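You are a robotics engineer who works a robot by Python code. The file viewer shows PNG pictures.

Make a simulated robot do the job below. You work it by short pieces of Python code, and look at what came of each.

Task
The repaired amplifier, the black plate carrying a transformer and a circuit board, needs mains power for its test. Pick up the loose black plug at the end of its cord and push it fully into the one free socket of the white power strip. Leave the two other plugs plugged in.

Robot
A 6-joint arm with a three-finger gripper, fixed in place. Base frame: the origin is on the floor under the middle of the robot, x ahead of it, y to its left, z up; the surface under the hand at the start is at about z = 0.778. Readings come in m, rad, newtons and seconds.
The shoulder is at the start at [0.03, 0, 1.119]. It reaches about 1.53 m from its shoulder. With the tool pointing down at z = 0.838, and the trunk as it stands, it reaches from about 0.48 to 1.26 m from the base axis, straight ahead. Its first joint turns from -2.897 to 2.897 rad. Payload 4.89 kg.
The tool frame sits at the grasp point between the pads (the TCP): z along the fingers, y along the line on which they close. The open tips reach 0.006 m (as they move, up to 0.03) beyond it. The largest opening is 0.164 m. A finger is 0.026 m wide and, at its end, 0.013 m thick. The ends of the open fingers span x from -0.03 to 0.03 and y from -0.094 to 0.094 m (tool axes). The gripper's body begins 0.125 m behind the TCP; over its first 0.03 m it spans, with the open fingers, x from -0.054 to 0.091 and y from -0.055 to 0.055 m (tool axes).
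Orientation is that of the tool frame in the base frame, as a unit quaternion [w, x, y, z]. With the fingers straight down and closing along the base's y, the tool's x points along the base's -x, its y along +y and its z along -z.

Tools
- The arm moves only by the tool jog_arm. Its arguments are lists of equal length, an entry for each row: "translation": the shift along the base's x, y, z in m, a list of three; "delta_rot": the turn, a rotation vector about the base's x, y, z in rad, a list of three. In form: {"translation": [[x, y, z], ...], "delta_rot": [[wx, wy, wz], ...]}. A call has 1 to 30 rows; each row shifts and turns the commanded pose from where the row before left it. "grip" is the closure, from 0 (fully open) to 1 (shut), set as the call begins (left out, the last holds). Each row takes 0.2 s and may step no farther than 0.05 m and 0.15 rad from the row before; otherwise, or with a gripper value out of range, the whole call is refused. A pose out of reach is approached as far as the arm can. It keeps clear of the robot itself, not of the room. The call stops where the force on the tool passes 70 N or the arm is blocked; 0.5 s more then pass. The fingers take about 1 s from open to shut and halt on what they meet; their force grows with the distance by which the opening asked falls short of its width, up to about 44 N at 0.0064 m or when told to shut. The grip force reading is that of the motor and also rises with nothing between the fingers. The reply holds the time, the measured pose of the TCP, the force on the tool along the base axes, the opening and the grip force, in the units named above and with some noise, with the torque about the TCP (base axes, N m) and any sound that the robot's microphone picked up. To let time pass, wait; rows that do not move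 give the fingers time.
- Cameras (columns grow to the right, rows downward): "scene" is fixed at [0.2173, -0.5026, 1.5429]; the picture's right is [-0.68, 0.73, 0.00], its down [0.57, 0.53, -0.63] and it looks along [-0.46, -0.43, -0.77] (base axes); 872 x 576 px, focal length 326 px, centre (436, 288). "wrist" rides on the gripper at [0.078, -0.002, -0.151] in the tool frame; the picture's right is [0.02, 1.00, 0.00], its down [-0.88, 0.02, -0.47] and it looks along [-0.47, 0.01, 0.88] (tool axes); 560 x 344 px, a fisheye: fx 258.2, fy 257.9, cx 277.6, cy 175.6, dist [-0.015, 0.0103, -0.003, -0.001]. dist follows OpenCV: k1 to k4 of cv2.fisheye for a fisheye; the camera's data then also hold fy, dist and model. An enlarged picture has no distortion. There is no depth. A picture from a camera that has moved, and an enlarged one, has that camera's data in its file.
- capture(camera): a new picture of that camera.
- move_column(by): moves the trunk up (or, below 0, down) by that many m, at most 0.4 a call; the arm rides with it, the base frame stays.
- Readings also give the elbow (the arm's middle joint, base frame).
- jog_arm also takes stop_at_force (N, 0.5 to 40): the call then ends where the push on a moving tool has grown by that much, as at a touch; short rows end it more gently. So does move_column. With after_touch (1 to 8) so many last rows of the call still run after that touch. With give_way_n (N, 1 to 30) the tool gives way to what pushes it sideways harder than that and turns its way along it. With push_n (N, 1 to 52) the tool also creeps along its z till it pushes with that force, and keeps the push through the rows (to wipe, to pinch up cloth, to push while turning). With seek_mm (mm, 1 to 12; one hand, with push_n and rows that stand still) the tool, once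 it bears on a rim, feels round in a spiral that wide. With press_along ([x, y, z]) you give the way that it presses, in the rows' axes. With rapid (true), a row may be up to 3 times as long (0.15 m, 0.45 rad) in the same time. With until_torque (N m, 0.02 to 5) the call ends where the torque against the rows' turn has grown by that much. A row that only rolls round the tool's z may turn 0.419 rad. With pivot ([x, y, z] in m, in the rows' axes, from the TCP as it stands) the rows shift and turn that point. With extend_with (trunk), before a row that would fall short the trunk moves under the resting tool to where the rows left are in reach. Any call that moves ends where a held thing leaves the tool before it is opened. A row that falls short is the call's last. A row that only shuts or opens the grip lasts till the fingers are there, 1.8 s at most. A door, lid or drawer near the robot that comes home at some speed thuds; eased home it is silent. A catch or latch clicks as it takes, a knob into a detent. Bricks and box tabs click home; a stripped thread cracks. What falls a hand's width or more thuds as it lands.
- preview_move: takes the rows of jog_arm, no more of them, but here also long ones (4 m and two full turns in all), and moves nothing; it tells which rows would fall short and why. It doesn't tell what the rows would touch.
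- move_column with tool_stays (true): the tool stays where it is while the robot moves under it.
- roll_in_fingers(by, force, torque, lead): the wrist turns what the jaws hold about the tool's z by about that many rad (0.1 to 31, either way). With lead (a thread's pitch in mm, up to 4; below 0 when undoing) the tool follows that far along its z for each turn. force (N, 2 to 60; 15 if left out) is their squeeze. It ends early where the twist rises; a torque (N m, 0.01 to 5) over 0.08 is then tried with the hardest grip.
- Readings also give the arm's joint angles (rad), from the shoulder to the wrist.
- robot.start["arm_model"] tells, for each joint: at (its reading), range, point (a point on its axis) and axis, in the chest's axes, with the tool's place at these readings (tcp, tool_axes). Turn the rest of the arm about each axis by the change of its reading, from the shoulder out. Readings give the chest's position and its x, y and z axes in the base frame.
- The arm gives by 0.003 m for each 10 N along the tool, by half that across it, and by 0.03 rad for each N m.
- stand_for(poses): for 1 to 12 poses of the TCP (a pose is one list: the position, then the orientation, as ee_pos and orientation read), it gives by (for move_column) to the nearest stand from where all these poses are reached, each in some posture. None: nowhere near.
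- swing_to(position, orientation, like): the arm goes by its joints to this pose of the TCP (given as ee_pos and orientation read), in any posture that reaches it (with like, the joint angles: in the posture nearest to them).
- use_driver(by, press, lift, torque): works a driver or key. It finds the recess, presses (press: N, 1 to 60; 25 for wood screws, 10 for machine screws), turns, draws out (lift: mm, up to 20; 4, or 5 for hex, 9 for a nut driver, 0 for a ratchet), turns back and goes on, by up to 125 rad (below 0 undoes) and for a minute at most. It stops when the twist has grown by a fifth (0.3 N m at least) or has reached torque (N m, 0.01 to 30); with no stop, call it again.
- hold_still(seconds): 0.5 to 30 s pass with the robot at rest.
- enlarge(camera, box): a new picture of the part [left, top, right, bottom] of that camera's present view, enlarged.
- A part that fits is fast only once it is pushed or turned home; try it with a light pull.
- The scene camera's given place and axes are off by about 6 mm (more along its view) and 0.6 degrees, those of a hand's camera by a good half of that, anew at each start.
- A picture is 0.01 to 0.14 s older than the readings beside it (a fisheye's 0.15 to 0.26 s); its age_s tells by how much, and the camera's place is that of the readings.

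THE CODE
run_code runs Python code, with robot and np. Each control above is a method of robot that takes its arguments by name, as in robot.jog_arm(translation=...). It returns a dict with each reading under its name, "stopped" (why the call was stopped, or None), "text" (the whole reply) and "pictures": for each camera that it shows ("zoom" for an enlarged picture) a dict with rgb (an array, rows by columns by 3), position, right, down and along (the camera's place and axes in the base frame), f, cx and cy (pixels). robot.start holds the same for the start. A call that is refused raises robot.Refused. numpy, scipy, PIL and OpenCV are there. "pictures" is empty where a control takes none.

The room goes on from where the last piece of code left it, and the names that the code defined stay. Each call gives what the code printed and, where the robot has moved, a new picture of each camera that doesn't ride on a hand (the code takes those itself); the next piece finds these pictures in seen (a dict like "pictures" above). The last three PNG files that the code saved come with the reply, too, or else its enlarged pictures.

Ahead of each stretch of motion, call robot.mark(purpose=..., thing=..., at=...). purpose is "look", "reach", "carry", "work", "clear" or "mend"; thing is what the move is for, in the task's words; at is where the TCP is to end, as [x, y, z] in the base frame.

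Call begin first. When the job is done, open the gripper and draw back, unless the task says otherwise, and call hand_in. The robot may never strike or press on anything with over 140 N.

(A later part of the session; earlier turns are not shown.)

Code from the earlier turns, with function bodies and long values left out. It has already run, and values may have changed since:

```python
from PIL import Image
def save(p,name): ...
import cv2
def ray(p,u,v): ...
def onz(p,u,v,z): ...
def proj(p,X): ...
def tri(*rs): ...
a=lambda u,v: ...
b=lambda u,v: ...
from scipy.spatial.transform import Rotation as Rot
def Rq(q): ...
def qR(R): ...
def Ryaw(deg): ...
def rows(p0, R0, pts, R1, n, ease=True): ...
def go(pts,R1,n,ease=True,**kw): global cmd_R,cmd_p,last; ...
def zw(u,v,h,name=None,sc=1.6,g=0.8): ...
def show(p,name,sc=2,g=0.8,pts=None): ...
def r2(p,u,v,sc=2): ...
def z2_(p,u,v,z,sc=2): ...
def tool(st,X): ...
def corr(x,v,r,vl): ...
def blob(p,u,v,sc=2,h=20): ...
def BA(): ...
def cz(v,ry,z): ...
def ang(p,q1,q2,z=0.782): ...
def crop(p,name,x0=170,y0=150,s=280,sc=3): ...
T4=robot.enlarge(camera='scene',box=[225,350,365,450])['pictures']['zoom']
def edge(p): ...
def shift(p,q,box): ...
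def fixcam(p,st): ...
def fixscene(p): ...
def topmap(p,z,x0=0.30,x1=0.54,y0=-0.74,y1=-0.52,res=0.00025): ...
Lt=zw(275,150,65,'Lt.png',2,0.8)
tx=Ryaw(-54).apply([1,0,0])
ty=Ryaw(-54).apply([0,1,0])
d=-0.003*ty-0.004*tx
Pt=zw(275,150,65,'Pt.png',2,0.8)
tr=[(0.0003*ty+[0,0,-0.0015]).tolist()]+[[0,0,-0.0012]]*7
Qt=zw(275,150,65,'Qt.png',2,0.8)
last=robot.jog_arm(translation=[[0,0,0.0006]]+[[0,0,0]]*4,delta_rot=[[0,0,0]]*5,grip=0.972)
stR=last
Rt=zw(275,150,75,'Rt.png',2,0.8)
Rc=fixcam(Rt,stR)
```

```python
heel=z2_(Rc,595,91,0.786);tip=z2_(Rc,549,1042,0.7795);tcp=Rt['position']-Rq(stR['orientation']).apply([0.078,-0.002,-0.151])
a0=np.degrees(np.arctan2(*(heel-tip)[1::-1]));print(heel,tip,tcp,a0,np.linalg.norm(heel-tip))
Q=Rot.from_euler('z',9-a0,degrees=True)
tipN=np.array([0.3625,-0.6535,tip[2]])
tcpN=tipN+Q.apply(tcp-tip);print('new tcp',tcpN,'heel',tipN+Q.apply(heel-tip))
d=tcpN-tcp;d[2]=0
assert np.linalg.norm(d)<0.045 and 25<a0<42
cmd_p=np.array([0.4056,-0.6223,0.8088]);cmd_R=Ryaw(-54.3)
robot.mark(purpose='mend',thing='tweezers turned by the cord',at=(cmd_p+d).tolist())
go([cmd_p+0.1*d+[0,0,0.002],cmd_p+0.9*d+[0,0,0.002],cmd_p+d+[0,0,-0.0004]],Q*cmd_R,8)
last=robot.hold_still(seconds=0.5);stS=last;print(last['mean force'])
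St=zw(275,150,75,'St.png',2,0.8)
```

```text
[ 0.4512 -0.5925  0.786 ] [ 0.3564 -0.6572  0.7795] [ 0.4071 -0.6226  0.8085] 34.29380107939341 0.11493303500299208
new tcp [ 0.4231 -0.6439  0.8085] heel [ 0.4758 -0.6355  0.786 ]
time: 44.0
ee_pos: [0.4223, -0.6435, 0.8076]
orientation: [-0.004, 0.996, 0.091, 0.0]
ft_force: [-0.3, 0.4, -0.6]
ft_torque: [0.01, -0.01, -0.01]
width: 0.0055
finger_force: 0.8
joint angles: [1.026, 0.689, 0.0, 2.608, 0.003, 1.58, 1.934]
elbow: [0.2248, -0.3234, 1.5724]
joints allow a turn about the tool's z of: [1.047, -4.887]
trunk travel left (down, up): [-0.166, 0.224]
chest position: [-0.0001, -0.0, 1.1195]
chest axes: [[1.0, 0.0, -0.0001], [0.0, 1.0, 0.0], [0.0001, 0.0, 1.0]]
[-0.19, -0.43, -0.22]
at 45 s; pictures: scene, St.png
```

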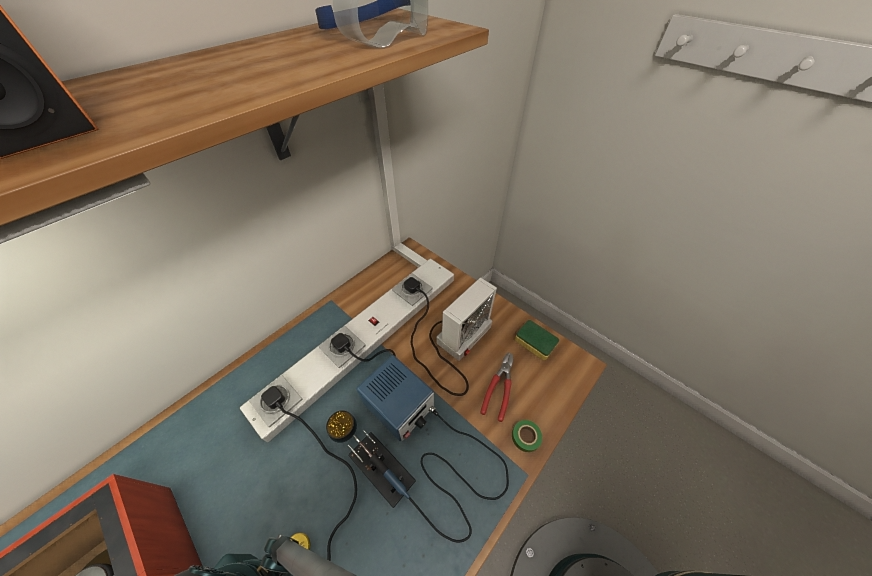

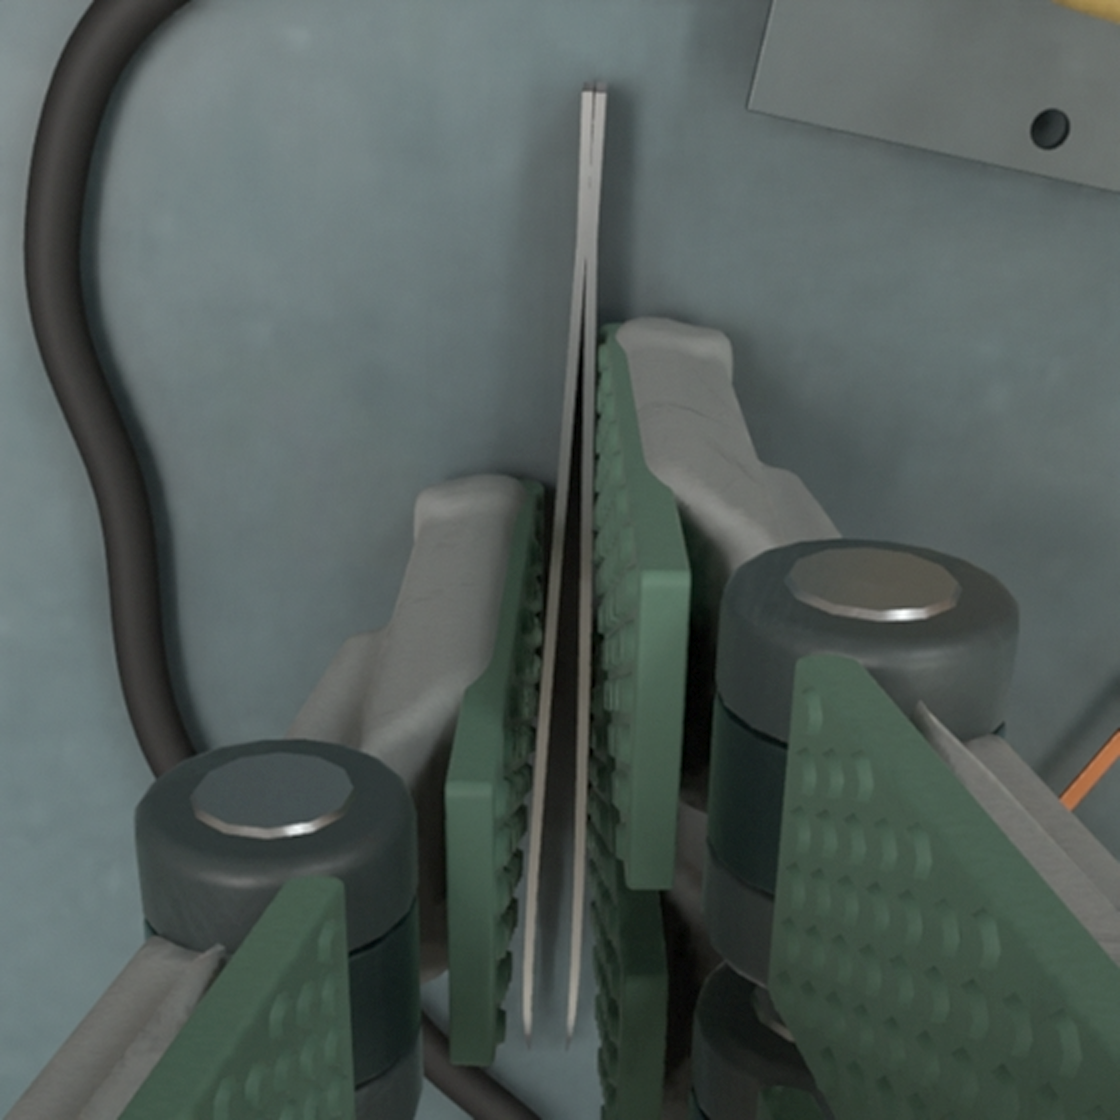

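```python
robot.mark(purpose='clear',thing='tweezers',at=[0.41,-0.62,1.0])
last=robot.jog_arm(translation=[[0,0,0]],delta_rot=[[0,0,0]],grip=0.91);print(last['width'],last['stopped'])
assert last['width']>0.012
go([cmd_p+[0,0,0.025]],cmd_R,3)
go([cmd_p+[0,0,0.08],[0.41,-0.62,1.0]],cmd_R,7,grip=0.4)
last=robot.hold_still(seconds=0.5);stU=last
U=robot.capture(camera='wrist')['pictures']['wrist'];show(U,'wU.png',2,1)
q=proj(U,[[0.42,-0.64,0.783]])[0];Ut=zw(*q,80)
Image.fromarray(topmap(fixcam(Ut,stU),0.783)).save('m2.png')
T8=robot.enlarge(camera='scene',box=[225,265,465,445])['pictures']['zoom'];save(T8,'t8.png')
```

```text
0.0143 None
time: 46.3
ee_pos: [0.4215, -0.643, 0.8346]
orientation: [-0.004, 0.996, 0.092, 0.0]
ft_force: [0.4, -0.6, 0.4]
ft_torque: [0.0, -0.03, 0.0]
width: 0.0143
finger_force: 0.0
joint angles: [1.026, 0.649, 0.0, 2.569, 0.003, 1.578, 1.934]
elbow: [0.2177, -0.305, 1.5898]
joints allow a turn about the tool's z of: [1.047, -4.887]
trunk travel left (down, up): [-0.166, 0.224]
chest position: [-0.0002, -0.0, 1.1196]
chest axes: [[1.0, 0.0, 0.0], [0.0, 1.0, 0.0], [0.0, 0.0, 1.0]]
time: 48.1
ee_pos: [0.4098, -0.6199, 1.0006]
orientation: [-0.004, 0.996, 0.092, 0.0]
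ft_force: [0.3, -0.1, 0.0]
ft_torque: [0.05, 0.02, 0.0]
width: 0.0984
finger_force: 0.1
joint angles: [1.023, 0.391, 0.0, 2.313, 0.005, 1.58, 1.936]
elbow: [0.148, -0.1917, 1.6665]
joints allow a turn about the tool's z of: [1.047, -4.887]
trunk travel left (down, up): [-0.166, 0.224]
chest position: [-0.0002, -0.0001, 1.1195]
chest axes: [[1.0, 0.0, 0.0], [0.0, 1.0, 0.0001], [0.0, -0.0001, 1.0]]
at 49 s; pictures: scene, wU.png, m2.png, t8.png
```

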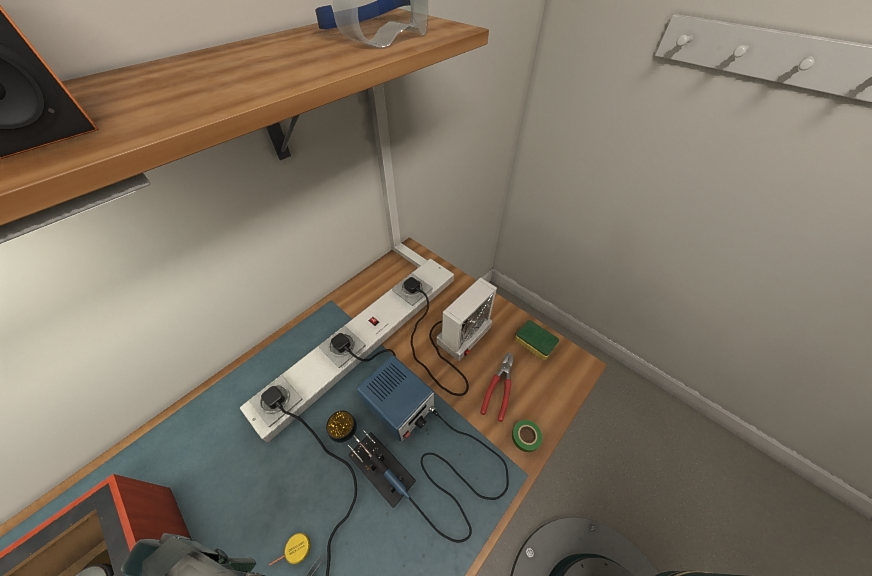

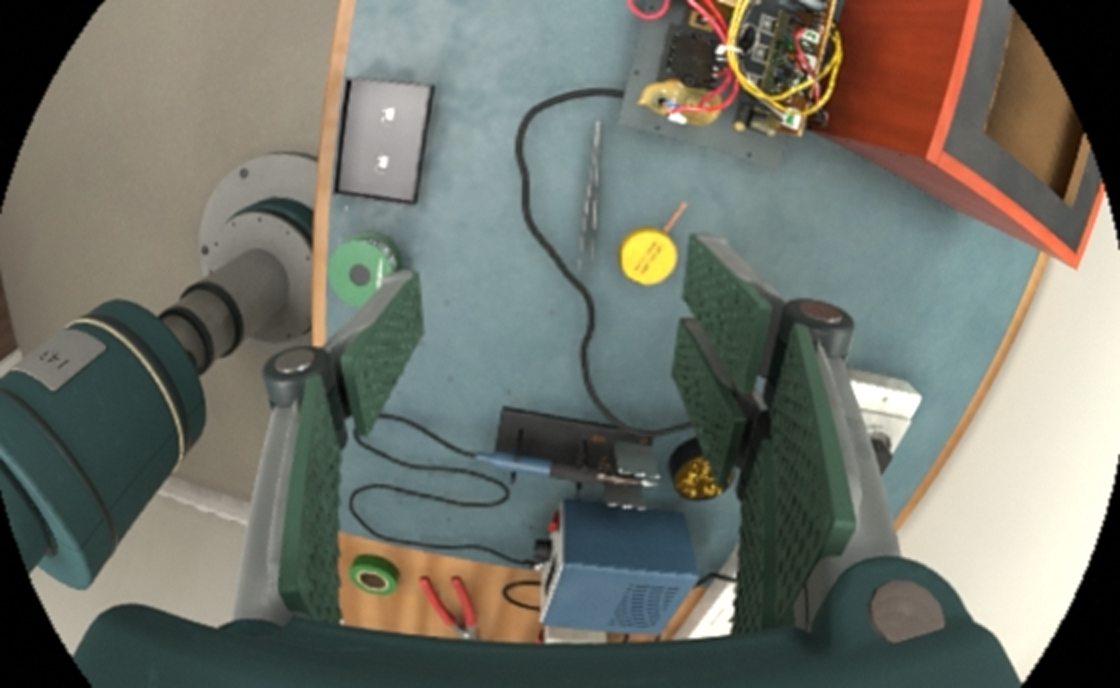

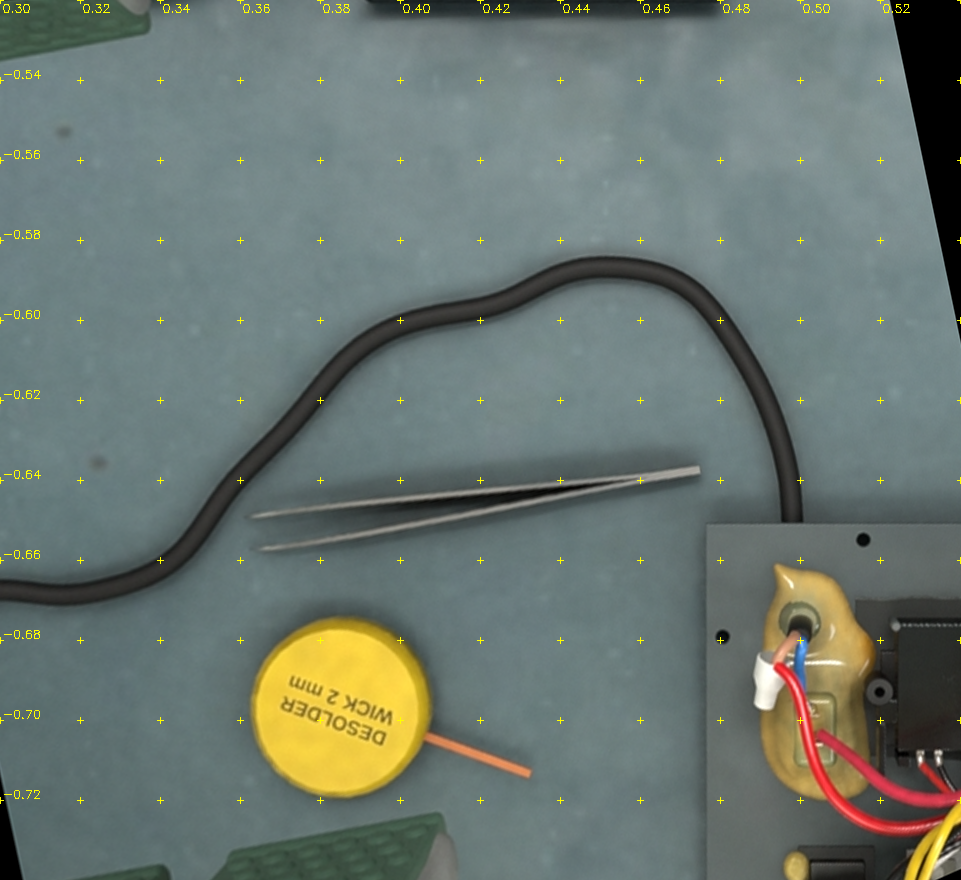

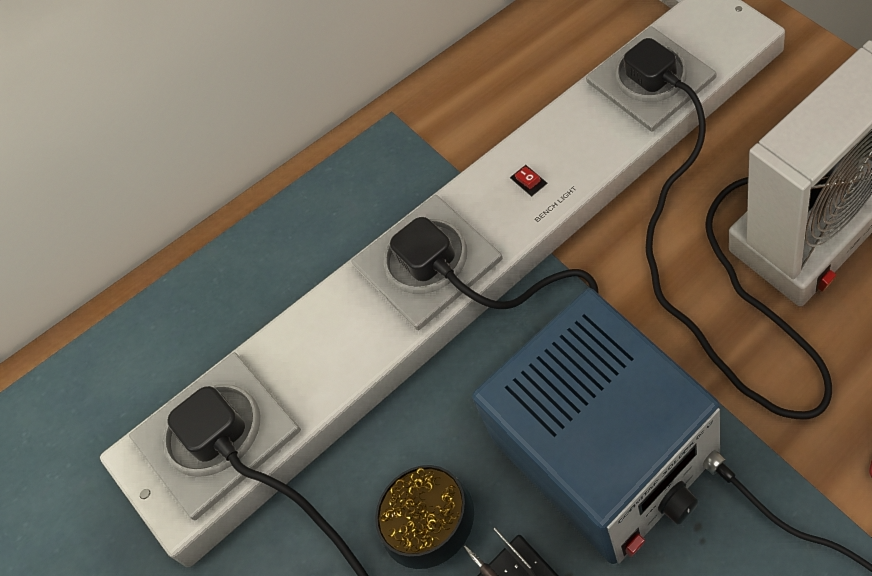

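```python
T9=robot.enlarge(camera='scene',box=[225,350,365,450])['pictures']['zoom'];crop(T9,'t9.png')
f=lambda r:r['rgb'].astype('float32').mean(2)
tpl=f(T4)[255:345,300:385];m=cv2.matchTemplate(f(T9)[245:355,290:395],tpl,cv2.TM_CCOEFF_NORMED);print('shift px since pressed',np.array(cv2.minMaxLoc(m)[3])-10,m.max())
Tc=fixscene(T9)
hc=(onz(Tc,344,267,0.8182)+onz(Tc,300,302,0.8182))/2
print('foot edge to hole line',[ (onz(Tc,170+u/3,150+v/3,0.8182)-hc)[1] for u,v in [(470,555),(590,455)]])
Ta=robot.enlarge(camera='scene',box=[270,296,415,392])['pictures']['zoom'];crop(Ta,'ta.png',295,155)
```

```text
shift px since pressed [ 0 -1] 0.89145637
foot edge to hole line [np.float64(0.018889318822218892), np.float64(0.018842047930665018)]
at 49 s; pictures: t9.png, ta.png
```

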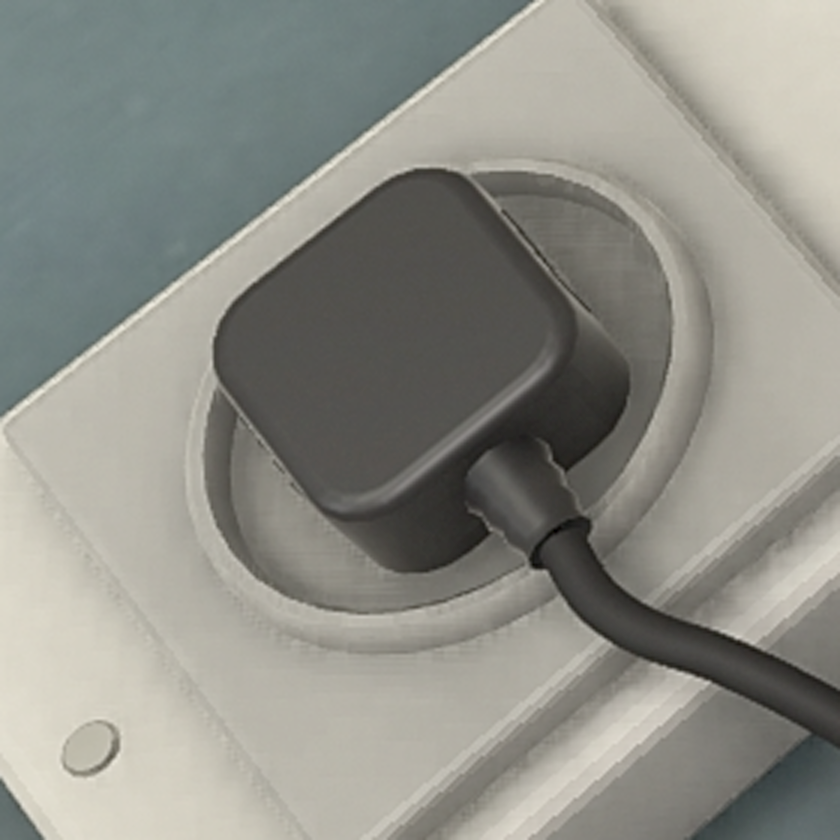

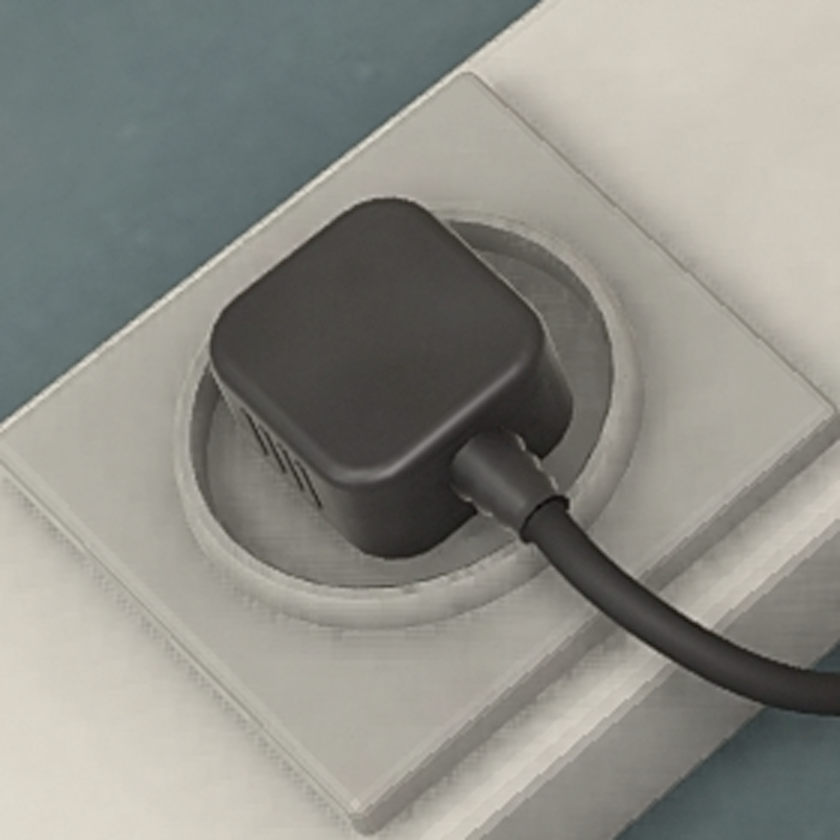

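Request:
hand_in()

```text
Handed in.
```

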